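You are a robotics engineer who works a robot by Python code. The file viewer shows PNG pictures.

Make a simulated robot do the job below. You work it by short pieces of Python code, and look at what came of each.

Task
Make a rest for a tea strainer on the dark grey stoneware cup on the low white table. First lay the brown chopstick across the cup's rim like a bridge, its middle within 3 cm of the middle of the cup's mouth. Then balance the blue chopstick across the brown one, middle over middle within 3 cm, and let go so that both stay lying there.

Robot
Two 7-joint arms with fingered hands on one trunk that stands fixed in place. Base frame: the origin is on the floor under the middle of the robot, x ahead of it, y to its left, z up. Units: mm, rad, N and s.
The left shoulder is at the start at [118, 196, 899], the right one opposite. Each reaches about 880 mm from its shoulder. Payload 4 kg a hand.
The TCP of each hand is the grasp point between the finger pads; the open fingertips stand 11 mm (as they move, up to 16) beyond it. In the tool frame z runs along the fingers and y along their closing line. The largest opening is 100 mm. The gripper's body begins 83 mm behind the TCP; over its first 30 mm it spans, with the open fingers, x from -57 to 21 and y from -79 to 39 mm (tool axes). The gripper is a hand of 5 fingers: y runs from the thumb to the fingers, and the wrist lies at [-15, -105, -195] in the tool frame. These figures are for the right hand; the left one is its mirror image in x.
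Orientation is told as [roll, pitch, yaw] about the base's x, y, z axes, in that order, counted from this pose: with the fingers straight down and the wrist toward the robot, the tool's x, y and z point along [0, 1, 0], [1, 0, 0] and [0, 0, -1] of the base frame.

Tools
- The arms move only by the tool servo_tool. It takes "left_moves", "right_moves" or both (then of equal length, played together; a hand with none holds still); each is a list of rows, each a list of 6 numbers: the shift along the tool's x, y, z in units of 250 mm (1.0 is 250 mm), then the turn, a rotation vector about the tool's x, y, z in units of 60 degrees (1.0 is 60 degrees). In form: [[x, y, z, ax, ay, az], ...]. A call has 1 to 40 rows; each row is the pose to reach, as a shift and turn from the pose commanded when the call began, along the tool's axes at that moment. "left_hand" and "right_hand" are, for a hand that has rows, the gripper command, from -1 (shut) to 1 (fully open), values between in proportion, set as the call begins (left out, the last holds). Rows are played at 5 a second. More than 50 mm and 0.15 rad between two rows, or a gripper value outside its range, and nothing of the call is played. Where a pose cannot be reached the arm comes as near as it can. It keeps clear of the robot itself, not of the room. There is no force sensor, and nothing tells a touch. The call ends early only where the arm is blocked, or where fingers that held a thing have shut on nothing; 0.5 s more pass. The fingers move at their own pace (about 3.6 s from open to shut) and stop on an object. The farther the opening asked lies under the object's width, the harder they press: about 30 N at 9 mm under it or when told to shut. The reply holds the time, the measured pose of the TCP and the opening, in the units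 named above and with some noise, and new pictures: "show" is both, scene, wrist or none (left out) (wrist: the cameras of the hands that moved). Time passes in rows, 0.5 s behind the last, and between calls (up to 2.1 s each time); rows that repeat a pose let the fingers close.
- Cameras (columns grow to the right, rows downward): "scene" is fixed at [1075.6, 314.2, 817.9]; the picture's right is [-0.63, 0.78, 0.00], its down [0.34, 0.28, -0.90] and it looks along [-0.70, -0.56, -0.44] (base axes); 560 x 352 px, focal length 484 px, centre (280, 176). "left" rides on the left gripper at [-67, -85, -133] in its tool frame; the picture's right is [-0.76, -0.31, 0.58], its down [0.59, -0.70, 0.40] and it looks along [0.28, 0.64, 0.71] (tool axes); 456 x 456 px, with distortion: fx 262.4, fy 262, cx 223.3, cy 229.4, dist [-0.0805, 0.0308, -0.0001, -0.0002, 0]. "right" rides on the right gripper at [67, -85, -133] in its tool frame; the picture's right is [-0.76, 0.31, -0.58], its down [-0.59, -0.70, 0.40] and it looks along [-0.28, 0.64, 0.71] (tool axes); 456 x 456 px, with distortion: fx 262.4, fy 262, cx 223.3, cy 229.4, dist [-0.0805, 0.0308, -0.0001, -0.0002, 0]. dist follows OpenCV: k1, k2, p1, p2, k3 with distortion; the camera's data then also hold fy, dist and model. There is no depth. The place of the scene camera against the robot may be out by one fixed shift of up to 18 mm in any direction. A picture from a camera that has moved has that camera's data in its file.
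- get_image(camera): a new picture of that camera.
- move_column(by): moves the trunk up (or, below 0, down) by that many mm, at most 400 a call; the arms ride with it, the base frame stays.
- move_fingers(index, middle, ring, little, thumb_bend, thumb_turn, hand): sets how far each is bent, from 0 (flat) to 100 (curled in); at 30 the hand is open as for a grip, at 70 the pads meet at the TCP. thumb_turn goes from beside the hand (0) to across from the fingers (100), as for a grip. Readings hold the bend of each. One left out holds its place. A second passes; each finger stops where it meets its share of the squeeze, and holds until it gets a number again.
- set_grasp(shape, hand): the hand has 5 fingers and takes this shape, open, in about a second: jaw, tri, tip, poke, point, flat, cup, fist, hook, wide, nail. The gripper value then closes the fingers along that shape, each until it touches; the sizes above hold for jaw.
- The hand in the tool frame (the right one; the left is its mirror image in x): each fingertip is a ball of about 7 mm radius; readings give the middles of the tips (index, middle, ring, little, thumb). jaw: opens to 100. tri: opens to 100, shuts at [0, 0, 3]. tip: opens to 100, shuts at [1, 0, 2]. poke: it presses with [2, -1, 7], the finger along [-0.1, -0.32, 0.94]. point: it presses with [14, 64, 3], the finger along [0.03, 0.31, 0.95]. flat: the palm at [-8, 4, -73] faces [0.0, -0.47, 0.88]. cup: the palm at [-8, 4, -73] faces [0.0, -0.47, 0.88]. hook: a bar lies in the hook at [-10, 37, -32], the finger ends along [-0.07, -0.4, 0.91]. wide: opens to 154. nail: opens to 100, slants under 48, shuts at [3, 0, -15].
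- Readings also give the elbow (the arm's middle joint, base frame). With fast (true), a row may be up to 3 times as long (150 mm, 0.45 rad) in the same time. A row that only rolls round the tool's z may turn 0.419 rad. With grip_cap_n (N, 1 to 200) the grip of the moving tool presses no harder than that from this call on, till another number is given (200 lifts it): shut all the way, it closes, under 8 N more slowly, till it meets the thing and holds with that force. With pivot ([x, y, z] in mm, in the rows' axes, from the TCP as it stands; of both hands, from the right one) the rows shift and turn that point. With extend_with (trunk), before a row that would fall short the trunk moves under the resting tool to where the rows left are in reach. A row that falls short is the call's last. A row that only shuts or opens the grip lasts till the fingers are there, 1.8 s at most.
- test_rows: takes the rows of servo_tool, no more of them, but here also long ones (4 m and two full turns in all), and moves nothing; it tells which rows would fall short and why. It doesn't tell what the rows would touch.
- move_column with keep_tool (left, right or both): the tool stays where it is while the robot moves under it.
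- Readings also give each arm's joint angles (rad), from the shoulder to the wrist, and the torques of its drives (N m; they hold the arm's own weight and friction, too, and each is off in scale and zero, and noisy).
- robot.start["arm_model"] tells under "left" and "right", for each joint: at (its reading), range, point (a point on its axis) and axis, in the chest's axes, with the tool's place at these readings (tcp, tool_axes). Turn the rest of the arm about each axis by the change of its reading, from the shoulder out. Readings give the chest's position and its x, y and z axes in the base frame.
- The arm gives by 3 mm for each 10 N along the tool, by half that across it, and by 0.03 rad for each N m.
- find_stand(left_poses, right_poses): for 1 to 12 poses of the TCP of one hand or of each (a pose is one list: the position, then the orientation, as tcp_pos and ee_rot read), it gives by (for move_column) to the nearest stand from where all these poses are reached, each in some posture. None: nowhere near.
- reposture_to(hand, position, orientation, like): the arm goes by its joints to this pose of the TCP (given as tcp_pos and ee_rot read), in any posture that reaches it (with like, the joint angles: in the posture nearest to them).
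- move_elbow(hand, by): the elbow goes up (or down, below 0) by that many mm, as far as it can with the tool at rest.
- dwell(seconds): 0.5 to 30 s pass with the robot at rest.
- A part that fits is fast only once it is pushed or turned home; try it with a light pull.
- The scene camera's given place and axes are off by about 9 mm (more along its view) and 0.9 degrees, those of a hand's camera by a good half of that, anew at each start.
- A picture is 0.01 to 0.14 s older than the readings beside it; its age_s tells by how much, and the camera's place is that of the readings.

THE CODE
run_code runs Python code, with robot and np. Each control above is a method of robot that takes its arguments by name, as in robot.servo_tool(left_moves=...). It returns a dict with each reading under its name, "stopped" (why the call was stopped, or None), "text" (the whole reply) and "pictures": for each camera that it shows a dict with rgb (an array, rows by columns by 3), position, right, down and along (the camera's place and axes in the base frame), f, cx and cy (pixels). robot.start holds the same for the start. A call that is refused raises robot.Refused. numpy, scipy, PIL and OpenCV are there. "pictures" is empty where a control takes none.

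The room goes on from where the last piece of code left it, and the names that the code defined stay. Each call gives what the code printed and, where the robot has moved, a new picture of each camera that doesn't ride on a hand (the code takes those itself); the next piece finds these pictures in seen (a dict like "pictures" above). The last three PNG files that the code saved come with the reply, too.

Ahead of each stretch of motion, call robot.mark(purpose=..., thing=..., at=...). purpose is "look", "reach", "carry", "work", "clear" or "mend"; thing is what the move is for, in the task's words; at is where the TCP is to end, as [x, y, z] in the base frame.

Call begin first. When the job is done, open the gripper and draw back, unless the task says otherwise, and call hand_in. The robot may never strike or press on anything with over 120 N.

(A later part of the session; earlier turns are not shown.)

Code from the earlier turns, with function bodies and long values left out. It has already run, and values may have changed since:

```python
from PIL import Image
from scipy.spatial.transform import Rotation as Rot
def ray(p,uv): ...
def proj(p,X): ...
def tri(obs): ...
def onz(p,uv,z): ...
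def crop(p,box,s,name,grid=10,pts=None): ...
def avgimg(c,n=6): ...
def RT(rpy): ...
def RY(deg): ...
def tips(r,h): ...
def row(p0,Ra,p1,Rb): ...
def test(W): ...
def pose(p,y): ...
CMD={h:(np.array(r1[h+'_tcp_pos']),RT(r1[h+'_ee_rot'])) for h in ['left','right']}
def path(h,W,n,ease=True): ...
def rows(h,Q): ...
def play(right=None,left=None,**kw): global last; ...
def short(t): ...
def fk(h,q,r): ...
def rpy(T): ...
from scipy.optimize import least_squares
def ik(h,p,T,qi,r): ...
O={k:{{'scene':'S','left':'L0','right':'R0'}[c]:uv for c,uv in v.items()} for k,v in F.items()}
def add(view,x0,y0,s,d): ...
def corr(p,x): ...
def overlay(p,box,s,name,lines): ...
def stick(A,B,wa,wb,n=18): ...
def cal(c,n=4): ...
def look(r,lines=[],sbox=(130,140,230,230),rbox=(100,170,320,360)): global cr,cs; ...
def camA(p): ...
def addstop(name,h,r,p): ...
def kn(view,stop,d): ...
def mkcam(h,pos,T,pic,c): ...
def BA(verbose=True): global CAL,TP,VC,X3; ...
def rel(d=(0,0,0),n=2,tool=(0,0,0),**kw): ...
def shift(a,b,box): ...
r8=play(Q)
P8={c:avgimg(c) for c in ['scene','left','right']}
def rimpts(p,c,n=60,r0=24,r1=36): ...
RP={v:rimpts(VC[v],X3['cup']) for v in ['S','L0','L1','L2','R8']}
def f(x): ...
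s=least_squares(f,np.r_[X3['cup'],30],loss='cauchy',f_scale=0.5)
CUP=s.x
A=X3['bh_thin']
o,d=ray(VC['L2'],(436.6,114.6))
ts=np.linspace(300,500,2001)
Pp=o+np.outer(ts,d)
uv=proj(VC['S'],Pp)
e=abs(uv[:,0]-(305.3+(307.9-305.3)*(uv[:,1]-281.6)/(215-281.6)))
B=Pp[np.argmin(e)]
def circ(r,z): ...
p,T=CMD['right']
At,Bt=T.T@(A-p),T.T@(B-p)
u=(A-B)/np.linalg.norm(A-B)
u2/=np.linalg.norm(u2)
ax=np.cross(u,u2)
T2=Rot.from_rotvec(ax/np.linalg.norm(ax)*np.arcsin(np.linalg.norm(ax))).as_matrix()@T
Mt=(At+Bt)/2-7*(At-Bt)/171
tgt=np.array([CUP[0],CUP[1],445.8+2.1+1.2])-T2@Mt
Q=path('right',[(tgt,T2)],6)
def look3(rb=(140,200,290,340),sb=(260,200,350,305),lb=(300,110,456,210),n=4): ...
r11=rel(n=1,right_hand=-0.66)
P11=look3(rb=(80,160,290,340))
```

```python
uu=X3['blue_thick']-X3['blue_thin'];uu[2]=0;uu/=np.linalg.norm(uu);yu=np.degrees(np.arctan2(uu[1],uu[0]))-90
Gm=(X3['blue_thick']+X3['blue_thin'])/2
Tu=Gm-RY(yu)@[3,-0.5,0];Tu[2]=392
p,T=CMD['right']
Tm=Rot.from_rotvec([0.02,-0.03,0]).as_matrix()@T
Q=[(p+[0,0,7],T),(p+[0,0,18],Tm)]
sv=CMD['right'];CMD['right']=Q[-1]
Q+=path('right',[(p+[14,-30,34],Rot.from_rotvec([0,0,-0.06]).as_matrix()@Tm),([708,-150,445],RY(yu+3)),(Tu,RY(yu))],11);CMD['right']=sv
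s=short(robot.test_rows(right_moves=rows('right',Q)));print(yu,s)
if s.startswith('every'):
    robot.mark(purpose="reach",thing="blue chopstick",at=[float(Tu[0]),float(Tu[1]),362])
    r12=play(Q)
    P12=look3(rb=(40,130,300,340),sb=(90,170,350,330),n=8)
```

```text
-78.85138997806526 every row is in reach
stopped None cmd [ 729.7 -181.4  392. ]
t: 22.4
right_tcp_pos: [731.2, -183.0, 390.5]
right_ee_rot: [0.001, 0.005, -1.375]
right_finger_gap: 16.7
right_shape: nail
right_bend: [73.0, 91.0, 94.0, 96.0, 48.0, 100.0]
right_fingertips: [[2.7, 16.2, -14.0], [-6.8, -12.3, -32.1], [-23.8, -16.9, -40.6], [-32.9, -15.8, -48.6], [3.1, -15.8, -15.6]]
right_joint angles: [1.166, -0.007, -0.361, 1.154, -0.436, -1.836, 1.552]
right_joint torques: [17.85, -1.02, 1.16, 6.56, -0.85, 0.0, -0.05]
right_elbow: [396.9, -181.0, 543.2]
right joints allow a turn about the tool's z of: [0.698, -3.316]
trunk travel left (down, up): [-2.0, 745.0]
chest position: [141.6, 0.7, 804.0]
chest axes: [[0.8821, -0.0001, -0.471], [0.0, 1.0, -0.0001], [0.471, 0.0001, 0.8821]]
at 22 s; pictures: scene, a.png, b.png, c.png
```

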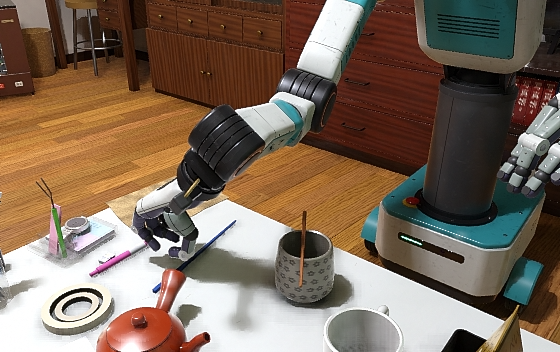

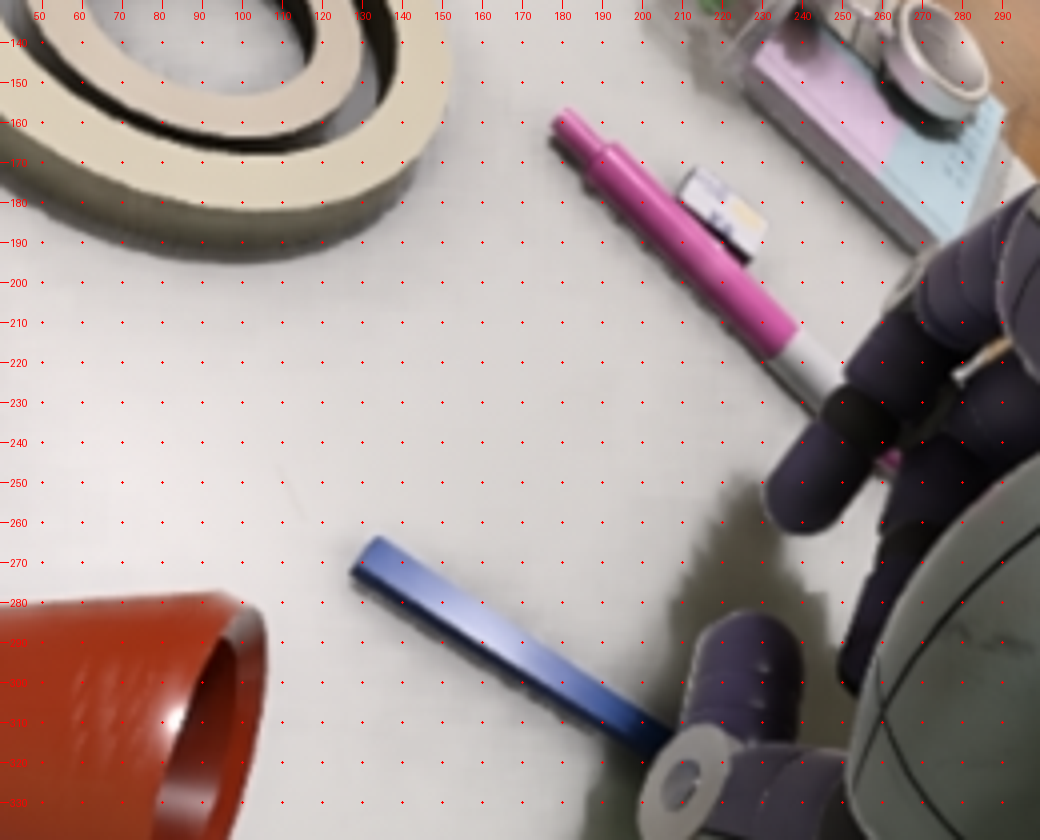

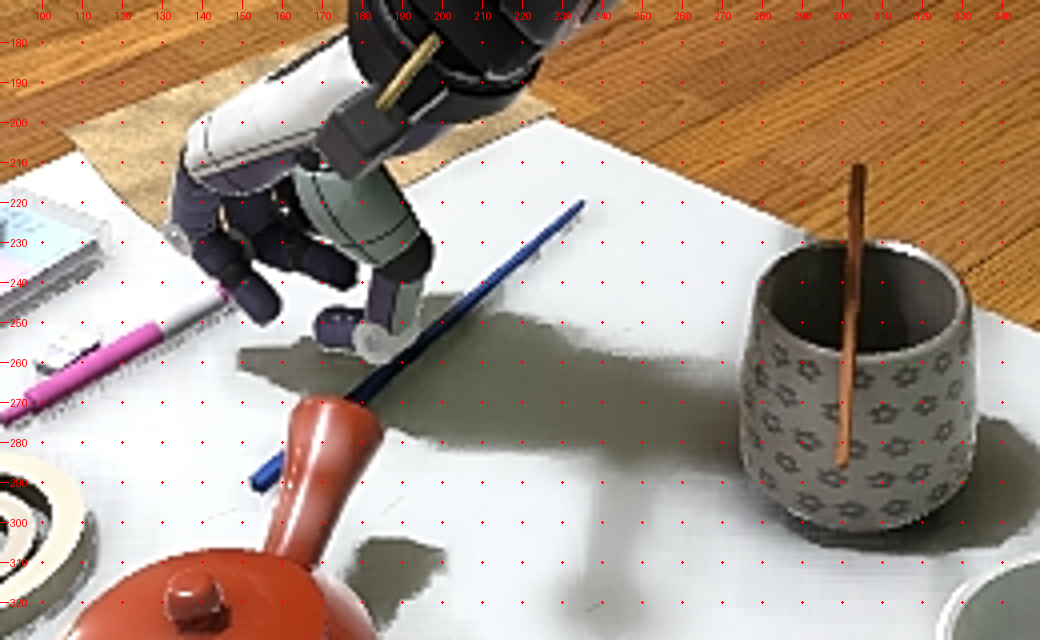

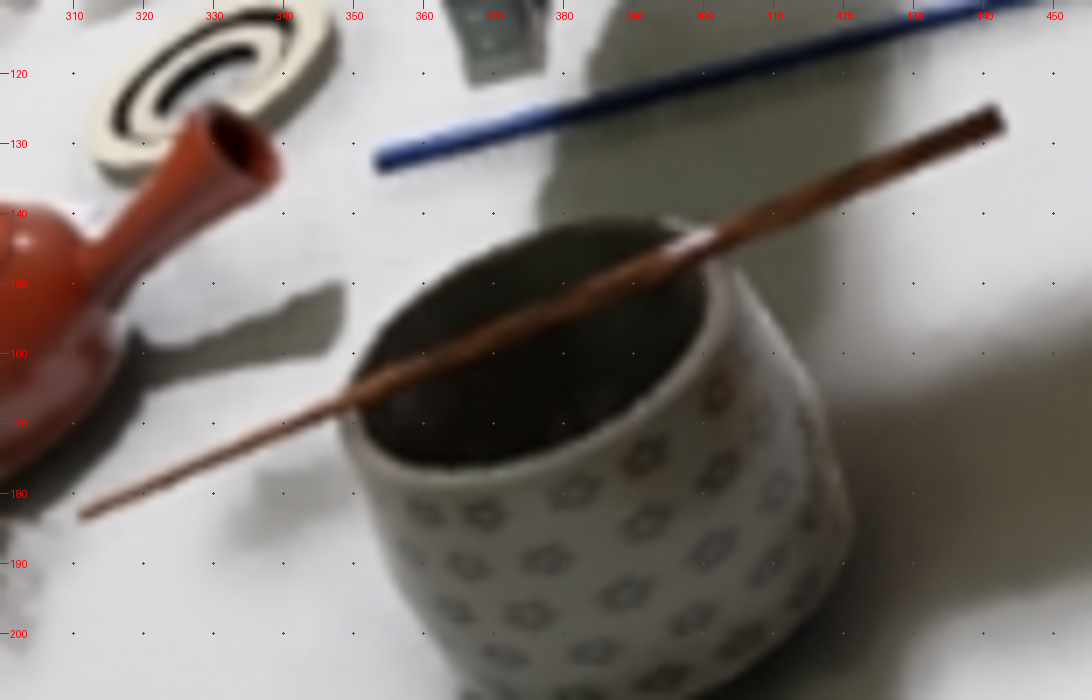

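```python
addstop('R12','right',r12,P12['right'])
addstop('R11','right',r11,P11['right'])
O['bl2_thick']={'R12':(130.2,268.5),'S':(153.6,290.5),'L2':(353.2,132.7)}
O['pen_end']['R12']=(179,158.5)
O['br2_thin']={'R11':(104,182.2),'S':(300,286.1),'L2':(310.8,183.5)}
O['br2_thick']={'S':(304.2,210.8),'L2':(442.3,126.2)}
O['pen_end']['R8']=(255.5,139.3);O['knob']['R8']=(161,55)
kn('S','R12',{0:(155.3,246.3),4:(172.6,251)})
kn('S','R11',{0:(292,239),4:(316.3,239.2)})
BA(False)
print(onz(VC['S'],(235.2,220),372.7))
crop(P12['right'],(110,245,220,335),11,'a.png')
crop(P12['scene'],(140,210,250,300),11,'b.png')
crop(P12['right'],(0,0,456,456),2,'c.png',grid=0)
```

```text
scene [-10.6081   1.3371  -2.2253  -0.0078   0.0081  -0.007 ]
left [-3.0649  0.3493  1.5477 -0.0104  0.0065 -0.0022]
right [ 0.1141 -1.6263 -4.0757  0.0006 -0.001   0.0026]
blue_thin [ 629.6 -200.5  372.7] [0.7 0.6 0.9] {'S': 0.3, 'L0': 0.3, 'R0': 0.1, 'R1': 0.6, 'L1': 0.1, 'L2': 0.5}
blue_thick [ 836.  -159.8  374.6] [0.9 0.9 1. ] {'S': 0.4, 'L0': 0.3, 'R0': 0.5, 'R1': 0.3, 'L1': 0.3}
brown_thin [ 641.2 -300.8  374. ] [0.6 0.6 0.9] {'S': 0.2, 'L0': 0.1, 'R0': 0.5, 'R1': 0.3, 'L1': 0.2, 'R2': 0.1, 'R3': 0.1}
brown_thick [ 503.3 -401.8  375.8] [1.1 1.  1.4] {'S': 0.5, 'R0': 0.8, 'R1': 0.5}
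cup [638.9   0.2 444.2] [0.7 0.6 0.7] {'S': 0.1, 'L0': 0.1, 'L1': 0.3, 'L2': 0.2}
bl2_thick [ 779.9 -153.1  374.6] [0.7 0.9 1.2] {'R12': 0.1, 'S': 0.0, 'L2': 0.2}
br2_thin [717.5  49.6 448.2] [0.7 0.7 0.9] {'R11': 0.1, 'S': 0.2, 'L2': 0.1}
br2_thick [576.5 -47.  449. ] [0.7 0.9 0.8] {'S': 0.1, 'L2': 0.0}
{'R8': [638.1, 1.1, 454.8], 'R12': [731.0, -183.1, 391.3], 'R11': [638.3, -2.0, 437.0]}
[ 572.50196254 -194.4660401   372.7       ]
at 22 s; pictures: a.png, b.png, c.png
```

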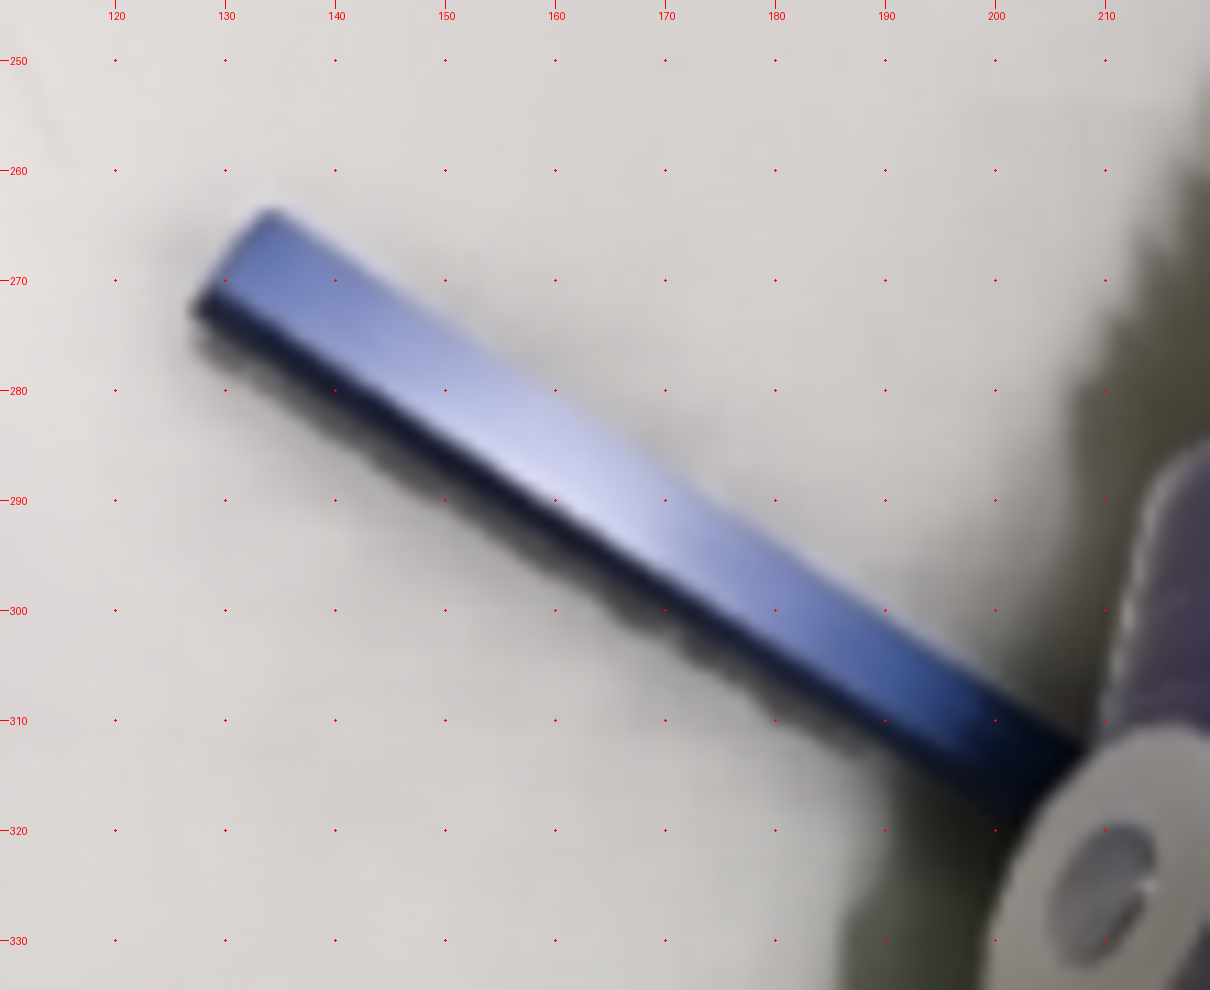

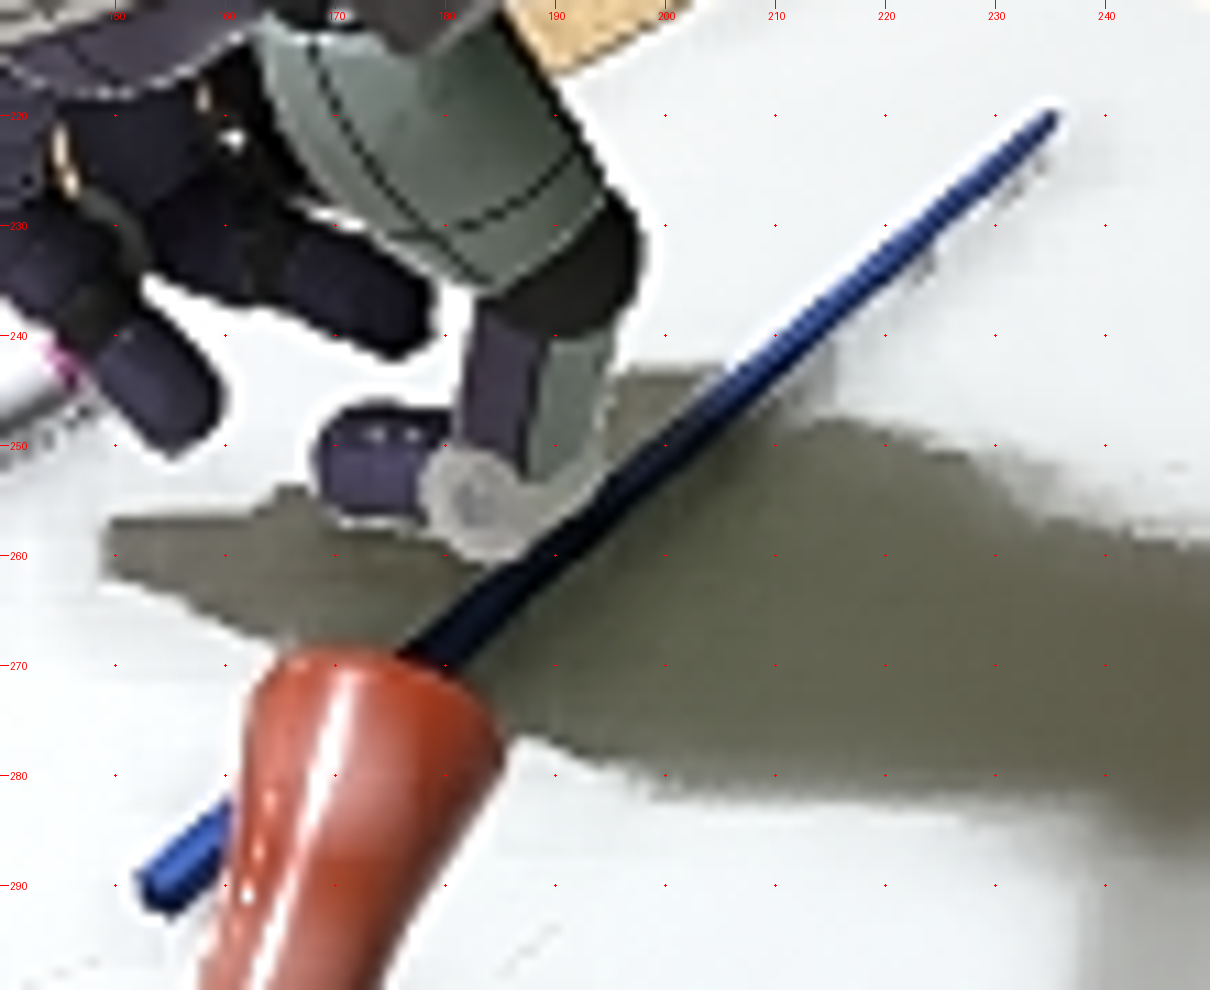

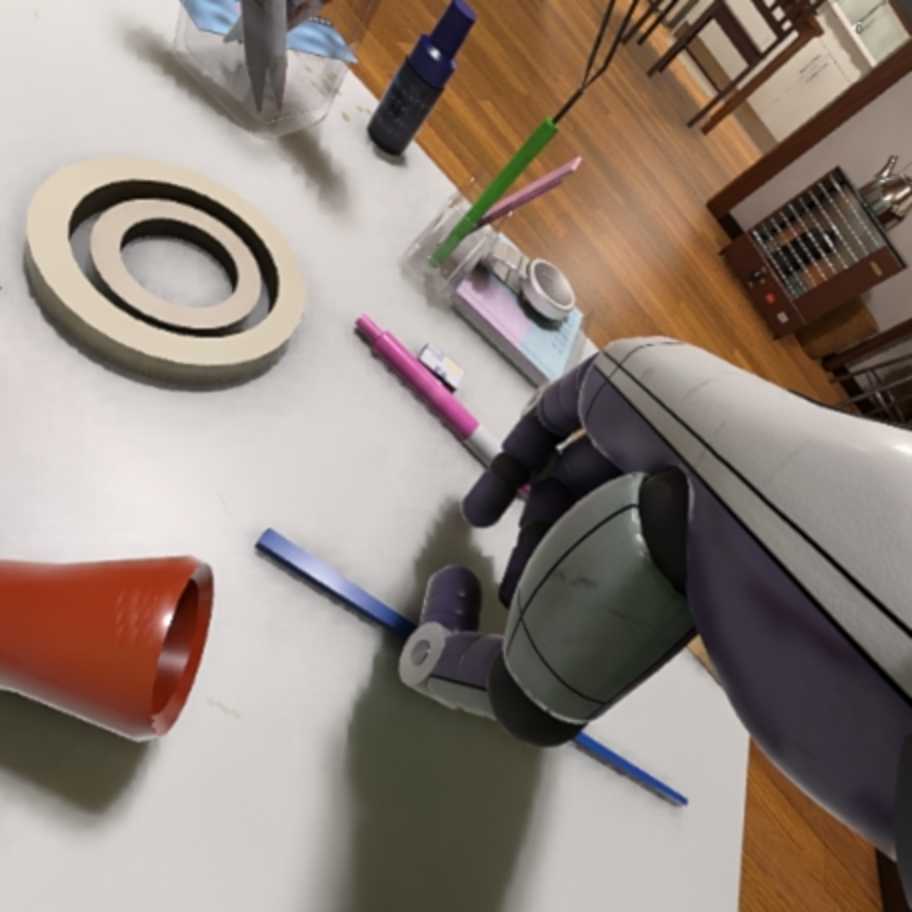

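```python
from scipy.ndimage import map_coordinates
O['bl2_thin']={'R12':(343,401.2),'S':(235.3,220.1)}
BA(False)
def profile(p,A,B,ss,half=9,res=0.1,ch=0):
    u=(B-A)/np.linalg.norm(B-A);out=[];fac=[]
    for s in ss:
        C=A+u*s;d=C-p['position'];n=np.cross(u,d);n/=np.linalg.norm(n)
        if n[2]<0:n=-n
        t=np.arange(-half,half+1e-6,res);uv=proj(p,C+np.outer(t,n))
        out.append(np.stack([map_coordinates(p['rgb'][...,c].astype(float),[uv[:,1],uv[:,0]],order=1) for c in range(3)],-1))
        fac.append(abs(n[2])+np.hypot(n[0],n[1]))
    return np.array(out),fac[0]
def withpic(v,pic): q=dict(VC[v]);q['rgb']=pic['rgb'];return q
ims=[]
ss=np.arange(-8,220,0.15)
for p,a,b in [(VC['R12'],'bl2_thick','bl2_thin'),(withpic('L2',P12['left']),'bl2_thick','bl2_thin'),(VC['S'],'blue_thick','blue_thin'),(VC['L1'],'blue_thick','blue_thin'),(VC['R1'],'blue_thick','blue_thin'),(VC['R11'],'br2_thick','br2_thin'),(withpic('L2',P12['left']),'br2_thick','br2_thin')]:
    im,fc=profile(p,X3[a],X3[b],ss,half=8);ims.append(im.transpose(1,0,2)[::-1]);print(fc,np.linalg.norm(X3[a]-X3[b]))
Image.fromarray(np.vstack(ims).clip(0,255).astype(np.uint8)).save('a.png')
```

```text
scene [-10.6642   1.4115  -2.2275  -0.0077   0.0081  -0.0071]
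left [-3.0654  0.3319  1.5432 -0.0105  0.0065 -0.0022]
right [ 0.1289 -1.5978 -4.0101  0.0007 -0.0012  0.0027]
blue_thin [ 629.6 -200.5  372.7] [0.7 0.6 0.9] {'S': 0.3, 'L0': 0.3, 'R0': 0.1, 'R1': 0.6, 'L1': 0.1, 'L2': 0.5}
blue_thick [ 836.  -159.8  374.5] [0.9 0.9 1. ] {'S': 0.4, 'L0': 0.3, 'R0': 0.5, 'R1': 0.3, 'L1': 0.3}
brown_thin [ 641.2 -300.8  374. ] [0.6 0.6 0.9] {'S': 0.2, 'L0': 0.1, 'R0': 0.5, 'R1': 0.3, 'L1': 0.2, 'R2': 0.1, 'R3': 0.1}
brown_thick [ 503.3 -401.8  375.8] [1.  1.  1.4] {'S': 0.5, 'R0': 0.8, 'R1': 0.5}
cup [638.9   0.2 444.2] [0.7 0.6 0.7] {'S': 0.1, 'L0': 0.1, 'L1': 0.3, 'L2': 0.2}
bl2_thick [ 779.9 -153.   374.6] [0.7 0.9 1.2] {'R12': 0.1, 'S': 0.0, 'L2': 0.2}
br2_thin [717.5  49.6 448.2] [0.7 0.7 0.9] {'R11': 0.1, 'S': 0.2, 'L2': 0.1}
br2_thick [576.5 -47.  449. ] [0.7 0.9 0.8] {'S': 0.1, 'L2': 0.0}
bl2_thin [ 572.5 -194.2  372.7] [3.2 2.3 2.7] {'R12': 0.0, 'S': 0.1}
{'R8': [638.1, 1.1, 454.8], 'R12': [731.1, -183.1, 391.3], 'R11': [638.3, -2.0, 437.0]}
1.3128175739720216 211.48094953936933
1.3898900910976373 211.48094953936933
1.413353652417082 210.3917730044524
1.3819046241266992 210.3917730044524
1.1149209204809112 210.3917730044524
1.3919622087474535 170.94516834950855
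1.3986076312735656 170.94516834950855
at 22 s; pictures: a.png
```

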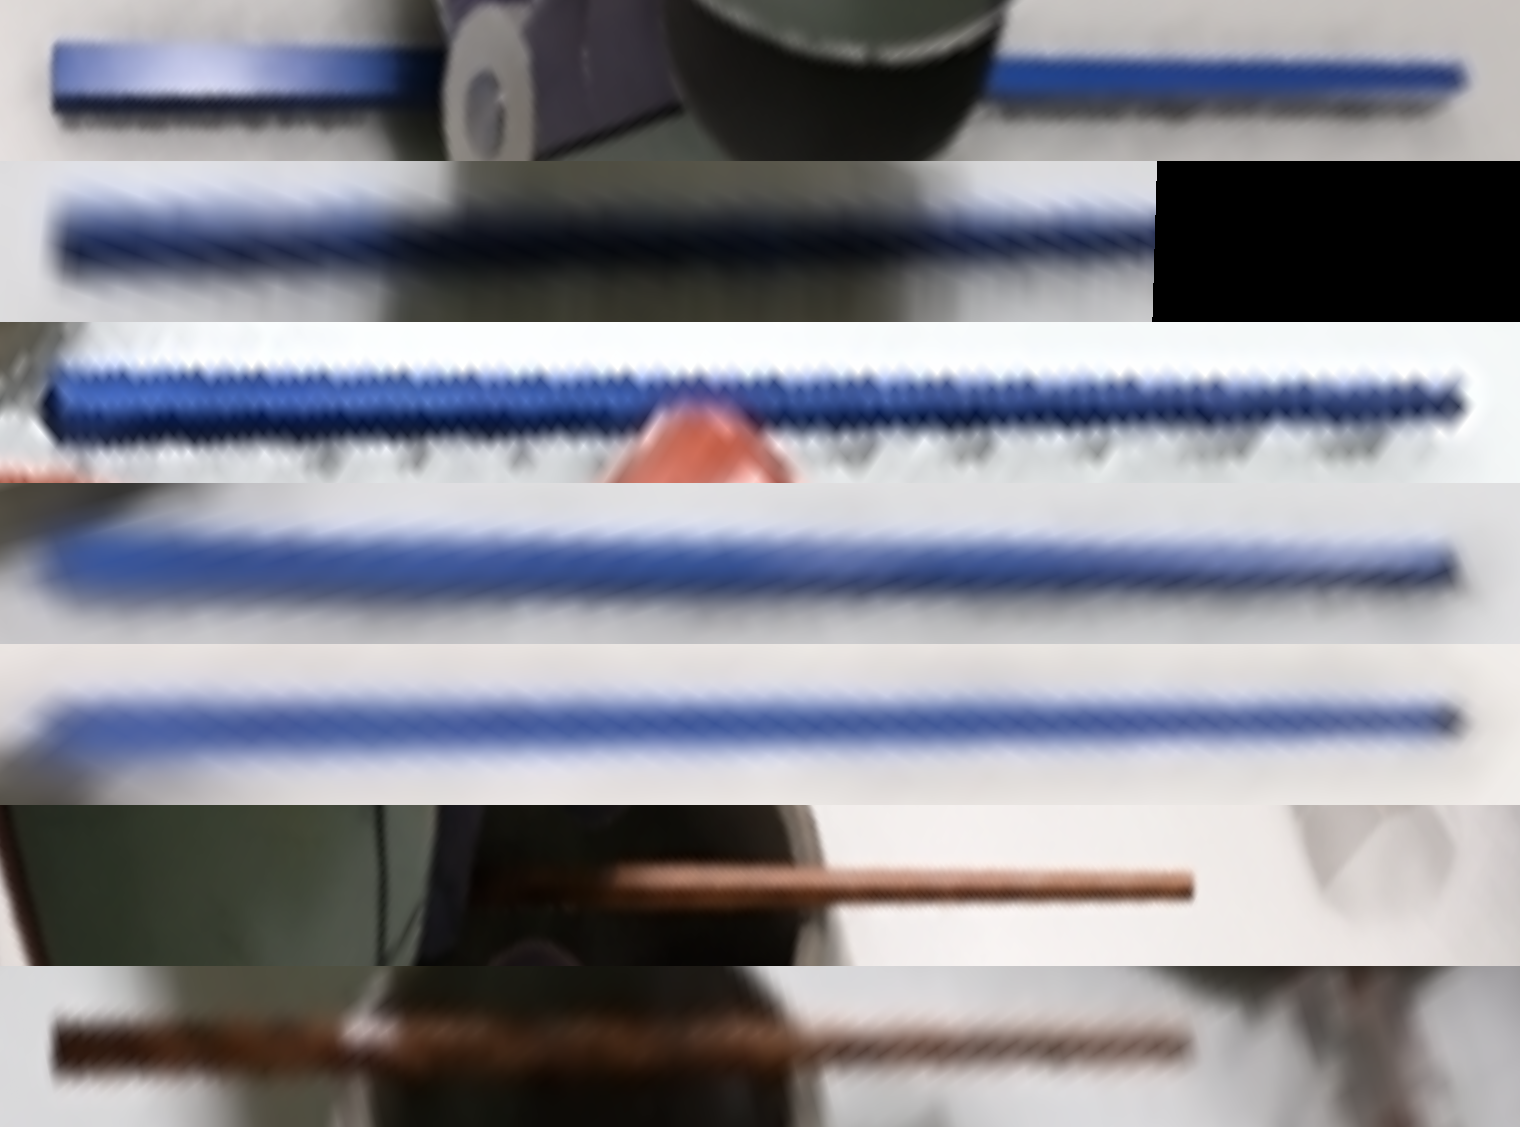

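```python
CMD['right']=(TP['R12'][0].copy(),TP['R12'][1].copy())
uu=X3['bl2_thick']-X3['bl2_thin'];uu[2]=0;uu/=np.linalg.norm(uu);yu=np.degrees(np.arctan2(uu[1],uu[0]))-90
Gm=X3['bl2_thick']-98*uu
Tu=Gm-RY(yu)@[4,-0.5,0];Tu[2]=363.0
robot.mark(purpose="reach",thing="blue chopstick",at=[float(x) for x in Tu])
Q=path('right',[(Tu+[6,-1,19],RY(yu)),(Tu+[0,0,9],RY(yu))],5)+[(Tu+[0,0,z],RY(yu)) for z in (5,2,0)]
r13=play(Q)
P13=look3(rb=(60,140,300,340),sb=(140,200,250,300))
```

```text
stopped None cmd [ 679.9 -173.4  363. ]
t: 24.3
right_tcp_pos: [678.8, -172.7, 364.7]
right_ee_rot: [0.006, -0.008, -1.374]
right_finger_gap: 16.8
right_shape: nail
right_bend: [73.0, 91.0, 94.0, 96.0, 48.0, 100.0]
right_fingertips: [[2.7, 16.2, -14.0], [-6.8, -12.3, -32.1], [-23.8, -16.9, -40.6], [-32.9, -15.8, -48.6], [3.1, -15.8, -15.6]]
right_joint angles: [0.995, 0.003, -0.389, 1.354, -0.482, -1.883, 1.574]
right_joint torques: [15.21, -2.37, 1.13, 5.83, -0.47, 0.18, -0.05]
right_elbow: [351.7, -185.1, 511.3]
right joints allow a turn about the tool's z of: [1.396, -4.014]
trunk travel left (down, up): [-2.0, 745.0]
chest position: [141.4, 0.7, 804.1]
chest axes: [[0.8823, -0.0001, -0.4707], [0.0, 1.0, -0.0001], [0.4707, 0.0001, 0.8823]]
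at 24 s; pictures: scene, a.png, b.png, c.png
```

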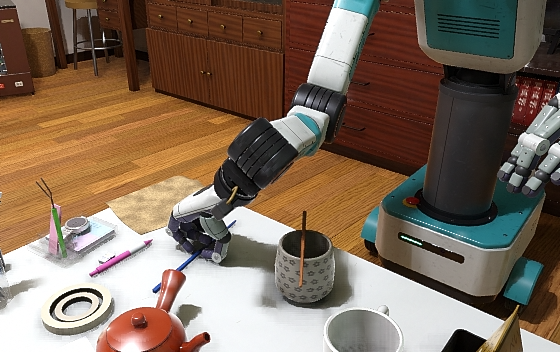

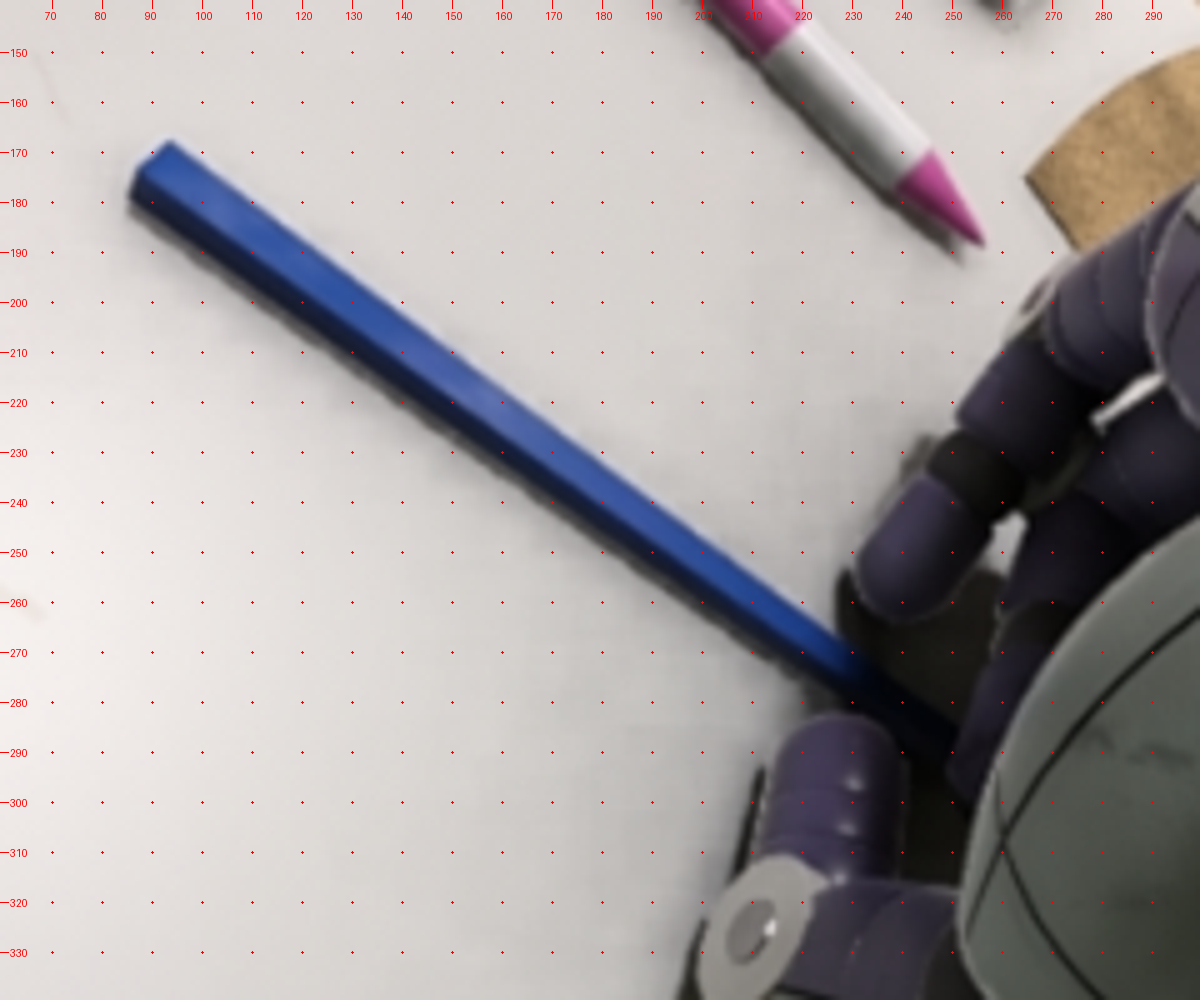

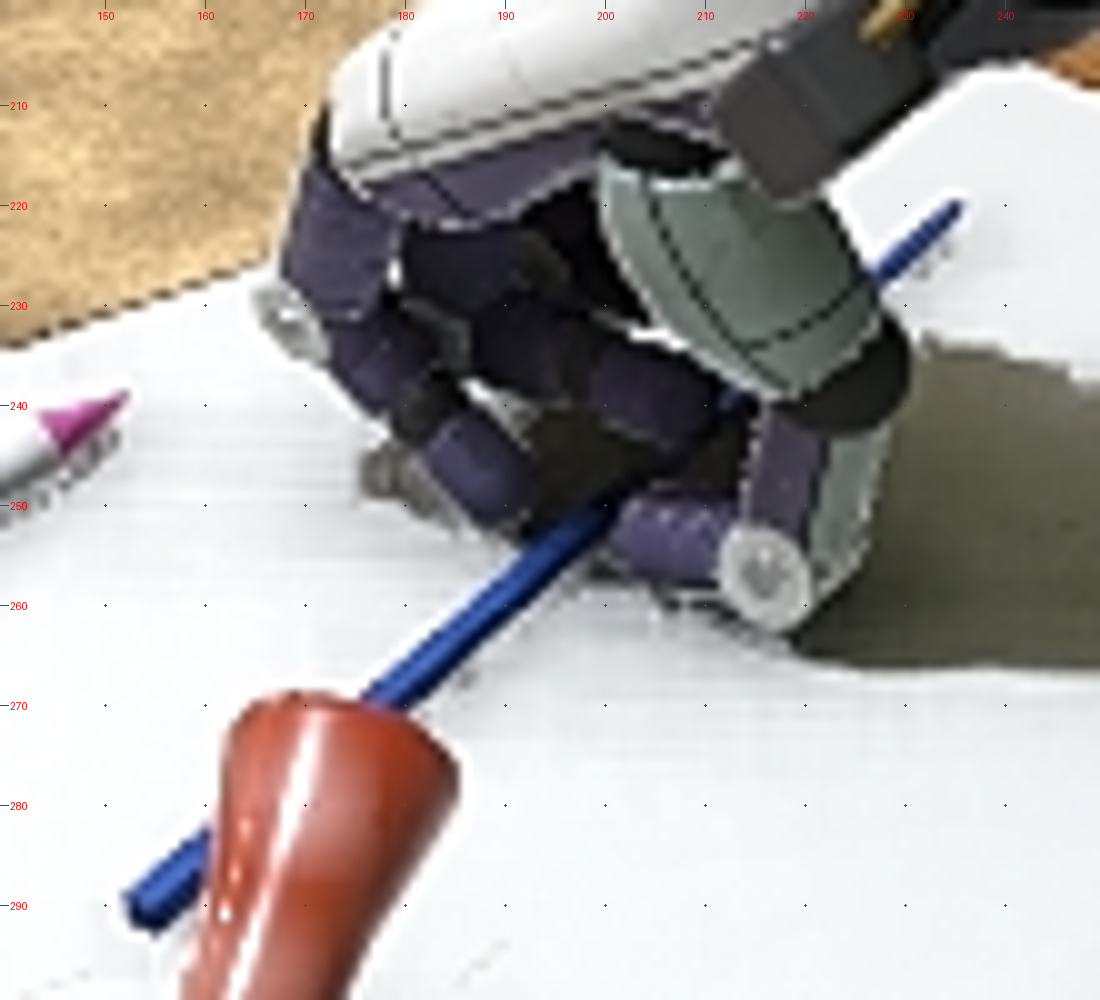

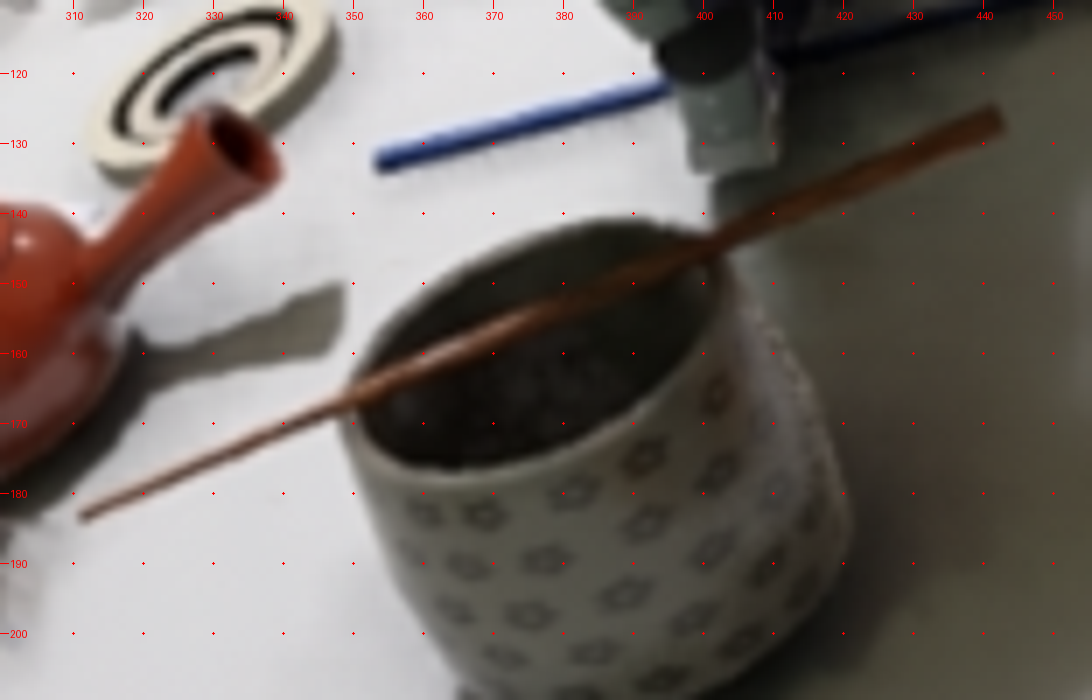

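```python
r14=rel((0,0,-2.5),1)
P14=look3(rb=(60,140,300,340),sb=(140,200,250,300))
print(shift(P13['right'],P14['right'],(70,155,110,195)),shift(P13['right'],P14['right'],(235,160,275,195)))
for r in (r13,r14): print(fk('right',r['right_joint angles'],r)[0].round(1))
```

```text
stopped None cmd [ 679.9 -173.4  360.5]
t: 24.8
right_tcp_pos: [679.4, -173.8, 363.4]
right_ee_rot: [0.008, -0.004, -1.377]
right_finger_gap: 17.0
right_shape: nail
right_bend: [74.0, 91.0, 94.0, 96.0, 48.0, 100.0]
right_fingertips: [[3.1, 15.3, -15.0], [-6.8, -12.3, -32.1], [-23.8, -16.9, -40.6], [-32.9, -15.8, -48.6], [3.1, -15.8, -15.6]]
right_joint angles: [0.995, 0.003, -0.389, 1.351, -0.482, -1.878, 1.578]
right_joint torques: [12.95, -2.86, 1.06, 4.83, 0.0, 0.36, -0.07]
right_elbow: [350.3, -186.4, 508.7]
right joints allow a turn about the tool's z of: [1.396, -4.014]
trunk travel left (down, up): [-2.0, 745.0]
chest position: [141.1, 0.7, 804.2]
chest axes: [[0.8826, -0.0001, -0.4702], [0.0, 1.0, -0.0002], [0.4702, 0.0002, 0.8826]]
[0.42 0.58] [0.62 0.15]
[ 678.8 -171.1  363.6]
[ 679.6 -171.2  363.2]
at 25 s; pictures: scene, a.png, b.png, c.png
```

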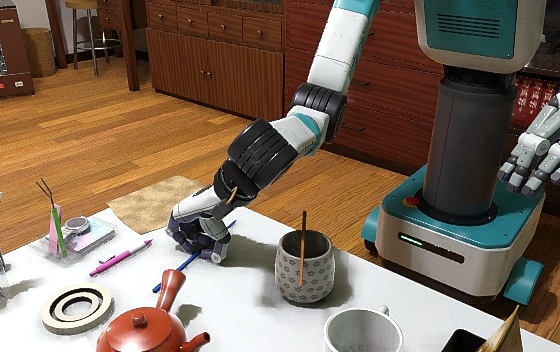

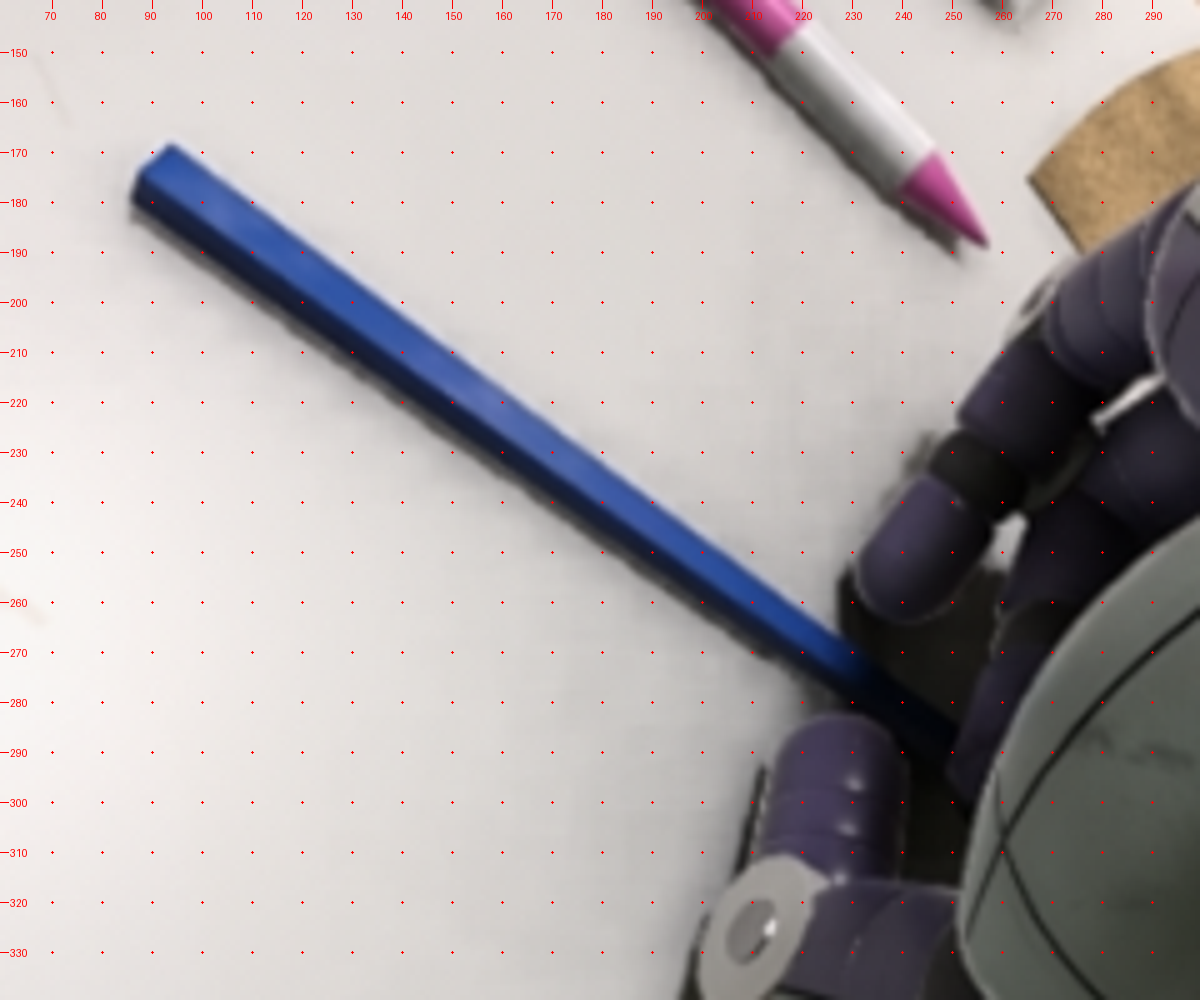

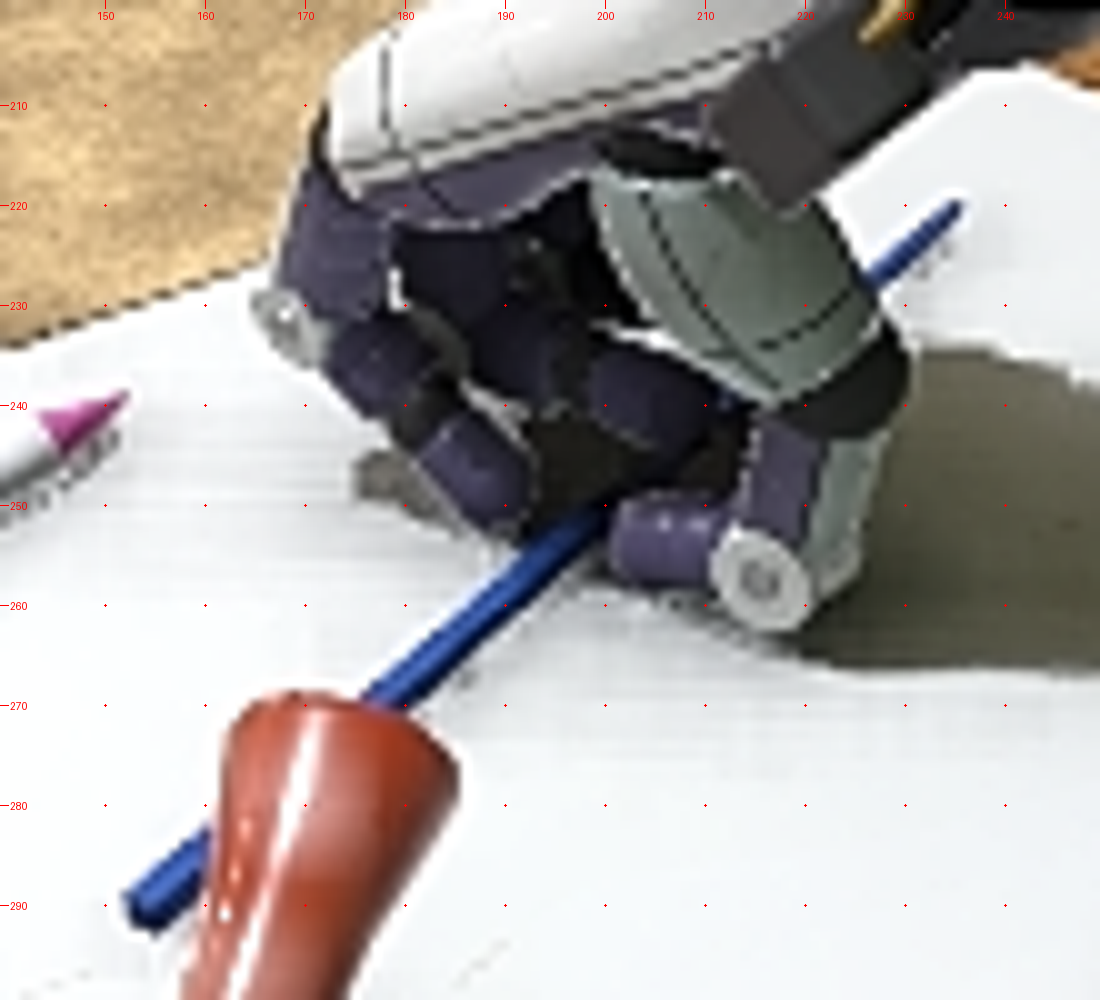

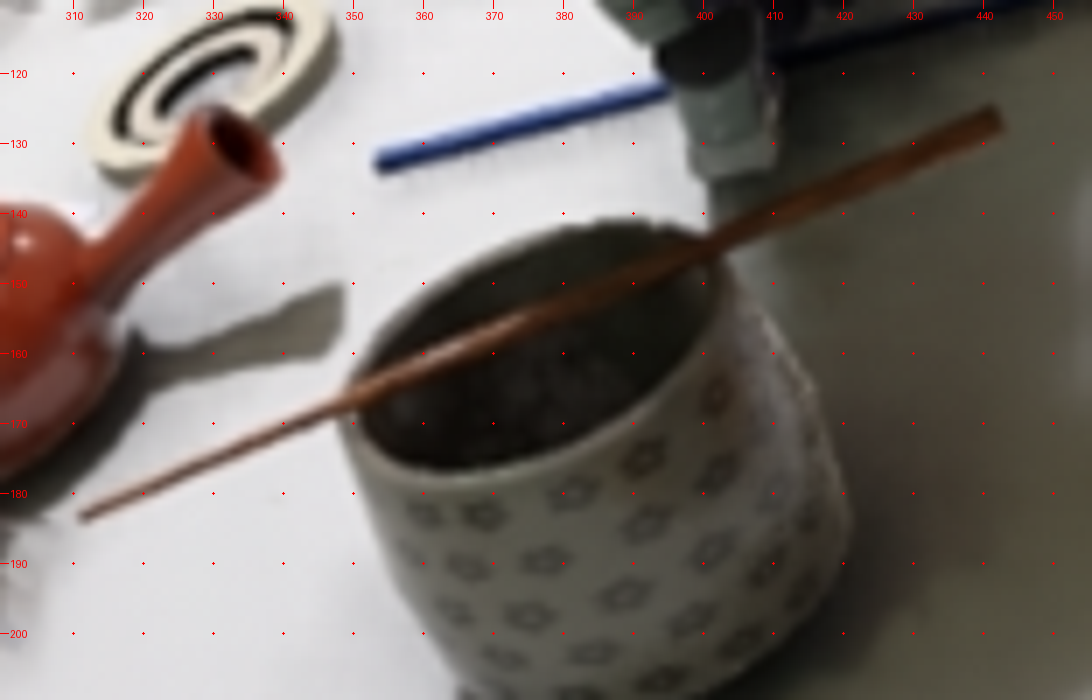

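```python
r15=rel(n=1,right_hand=-1,grip_cap_n=5)
P15={'right':avgimg('right')}
robot.mark(purpose="carry",thing="blue chopstick",at=[655,-18,442])
r16=rel((0,0,32),4)
P16=look3(rb=(60,140,360,400),sb=(120,170,270,310),n=8)
```

```text
stopped None cmd [ 679.9 -173.4  360.5]
t: 26.5
right_tcp_pos: [678.4, -172.5, 362.7]
right_ee_rot: [0.006, -0.002, -1.377]
right_finger_gap: 0.2
right_shape: nail
right_bend: [79.0, 96.0, 97.0, 100.0, 47.0, 100.0]
right_fingertips: [[4.6, 5.9, -16.8], [-7.6, -15.3, -39.2], [-22.8, -18.1, -47.1], [-32.3, -17.9, -54.6], [2.7, -9.1, -15.8]]
right_joint angles: [0.995, 0.002, -0.387, 1.349, -0.48, -1.876, 1.578]
right_joint torques: [13.95, -1.38, 1.3, 5.51, -0.55, 0.06, -0.08]
right_elbow: [350.3, -186.4, 508.7]
right joints allow a turn about the tool's z of: [1.396, -4.014]
trunk travel left (down, up): [-2.0, 745.0]
chest position: [141.4, 0.7, 804.0]
chest axes: [[0.8823, -0.0001, -0.4707], [0.0, 1.0, -0.0002], [0.4707, 0.0001, 0.8823]]
stopped None cmd [ 679.9 -173.4  392.5]
t: 27.7
right_tcp_pos: [679.3, -172.2, 391.4]
right_ee_rot: [0.006, -0.003, -1.376]
right_finger_gap: 0.1
right_shape: nail
right_bend: [79.0, 100.0, 100.0, 100.0, 48.0, 100.0]
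right_fingertips: [[5.1, 5.3, -17.3], [-8.4, -15.1, -46.1], [-23.4, -19.0, -53.1], [-32.2, -16.4, -61.2], [3.3, -7.9, -14.7]]
right_joint angles: [1.018, 0.017, -0.398, 1.415, -0.468, -1.955, 1.541]
right_joint torques: [16.65, -2.13, 1.27, 5.94, -0.83, 0.03, -0.05]
right_elbow: [354.7, -192.8, 515.5]
right joints allow a turn about the tool's z of: [1.745, -4.712]
trunk travel left (down, up): [-2.0, 745.0]
chest position: [141.3, 0.7, 804.6]
chest axes: [[0.8826, -0.0001, -0.4701], [0.0, 1.0, -0.0001], [0.4701, 0.0001, 0.8826]]
at 28 s; pictures: scene, a.png, b.png, c.png
```

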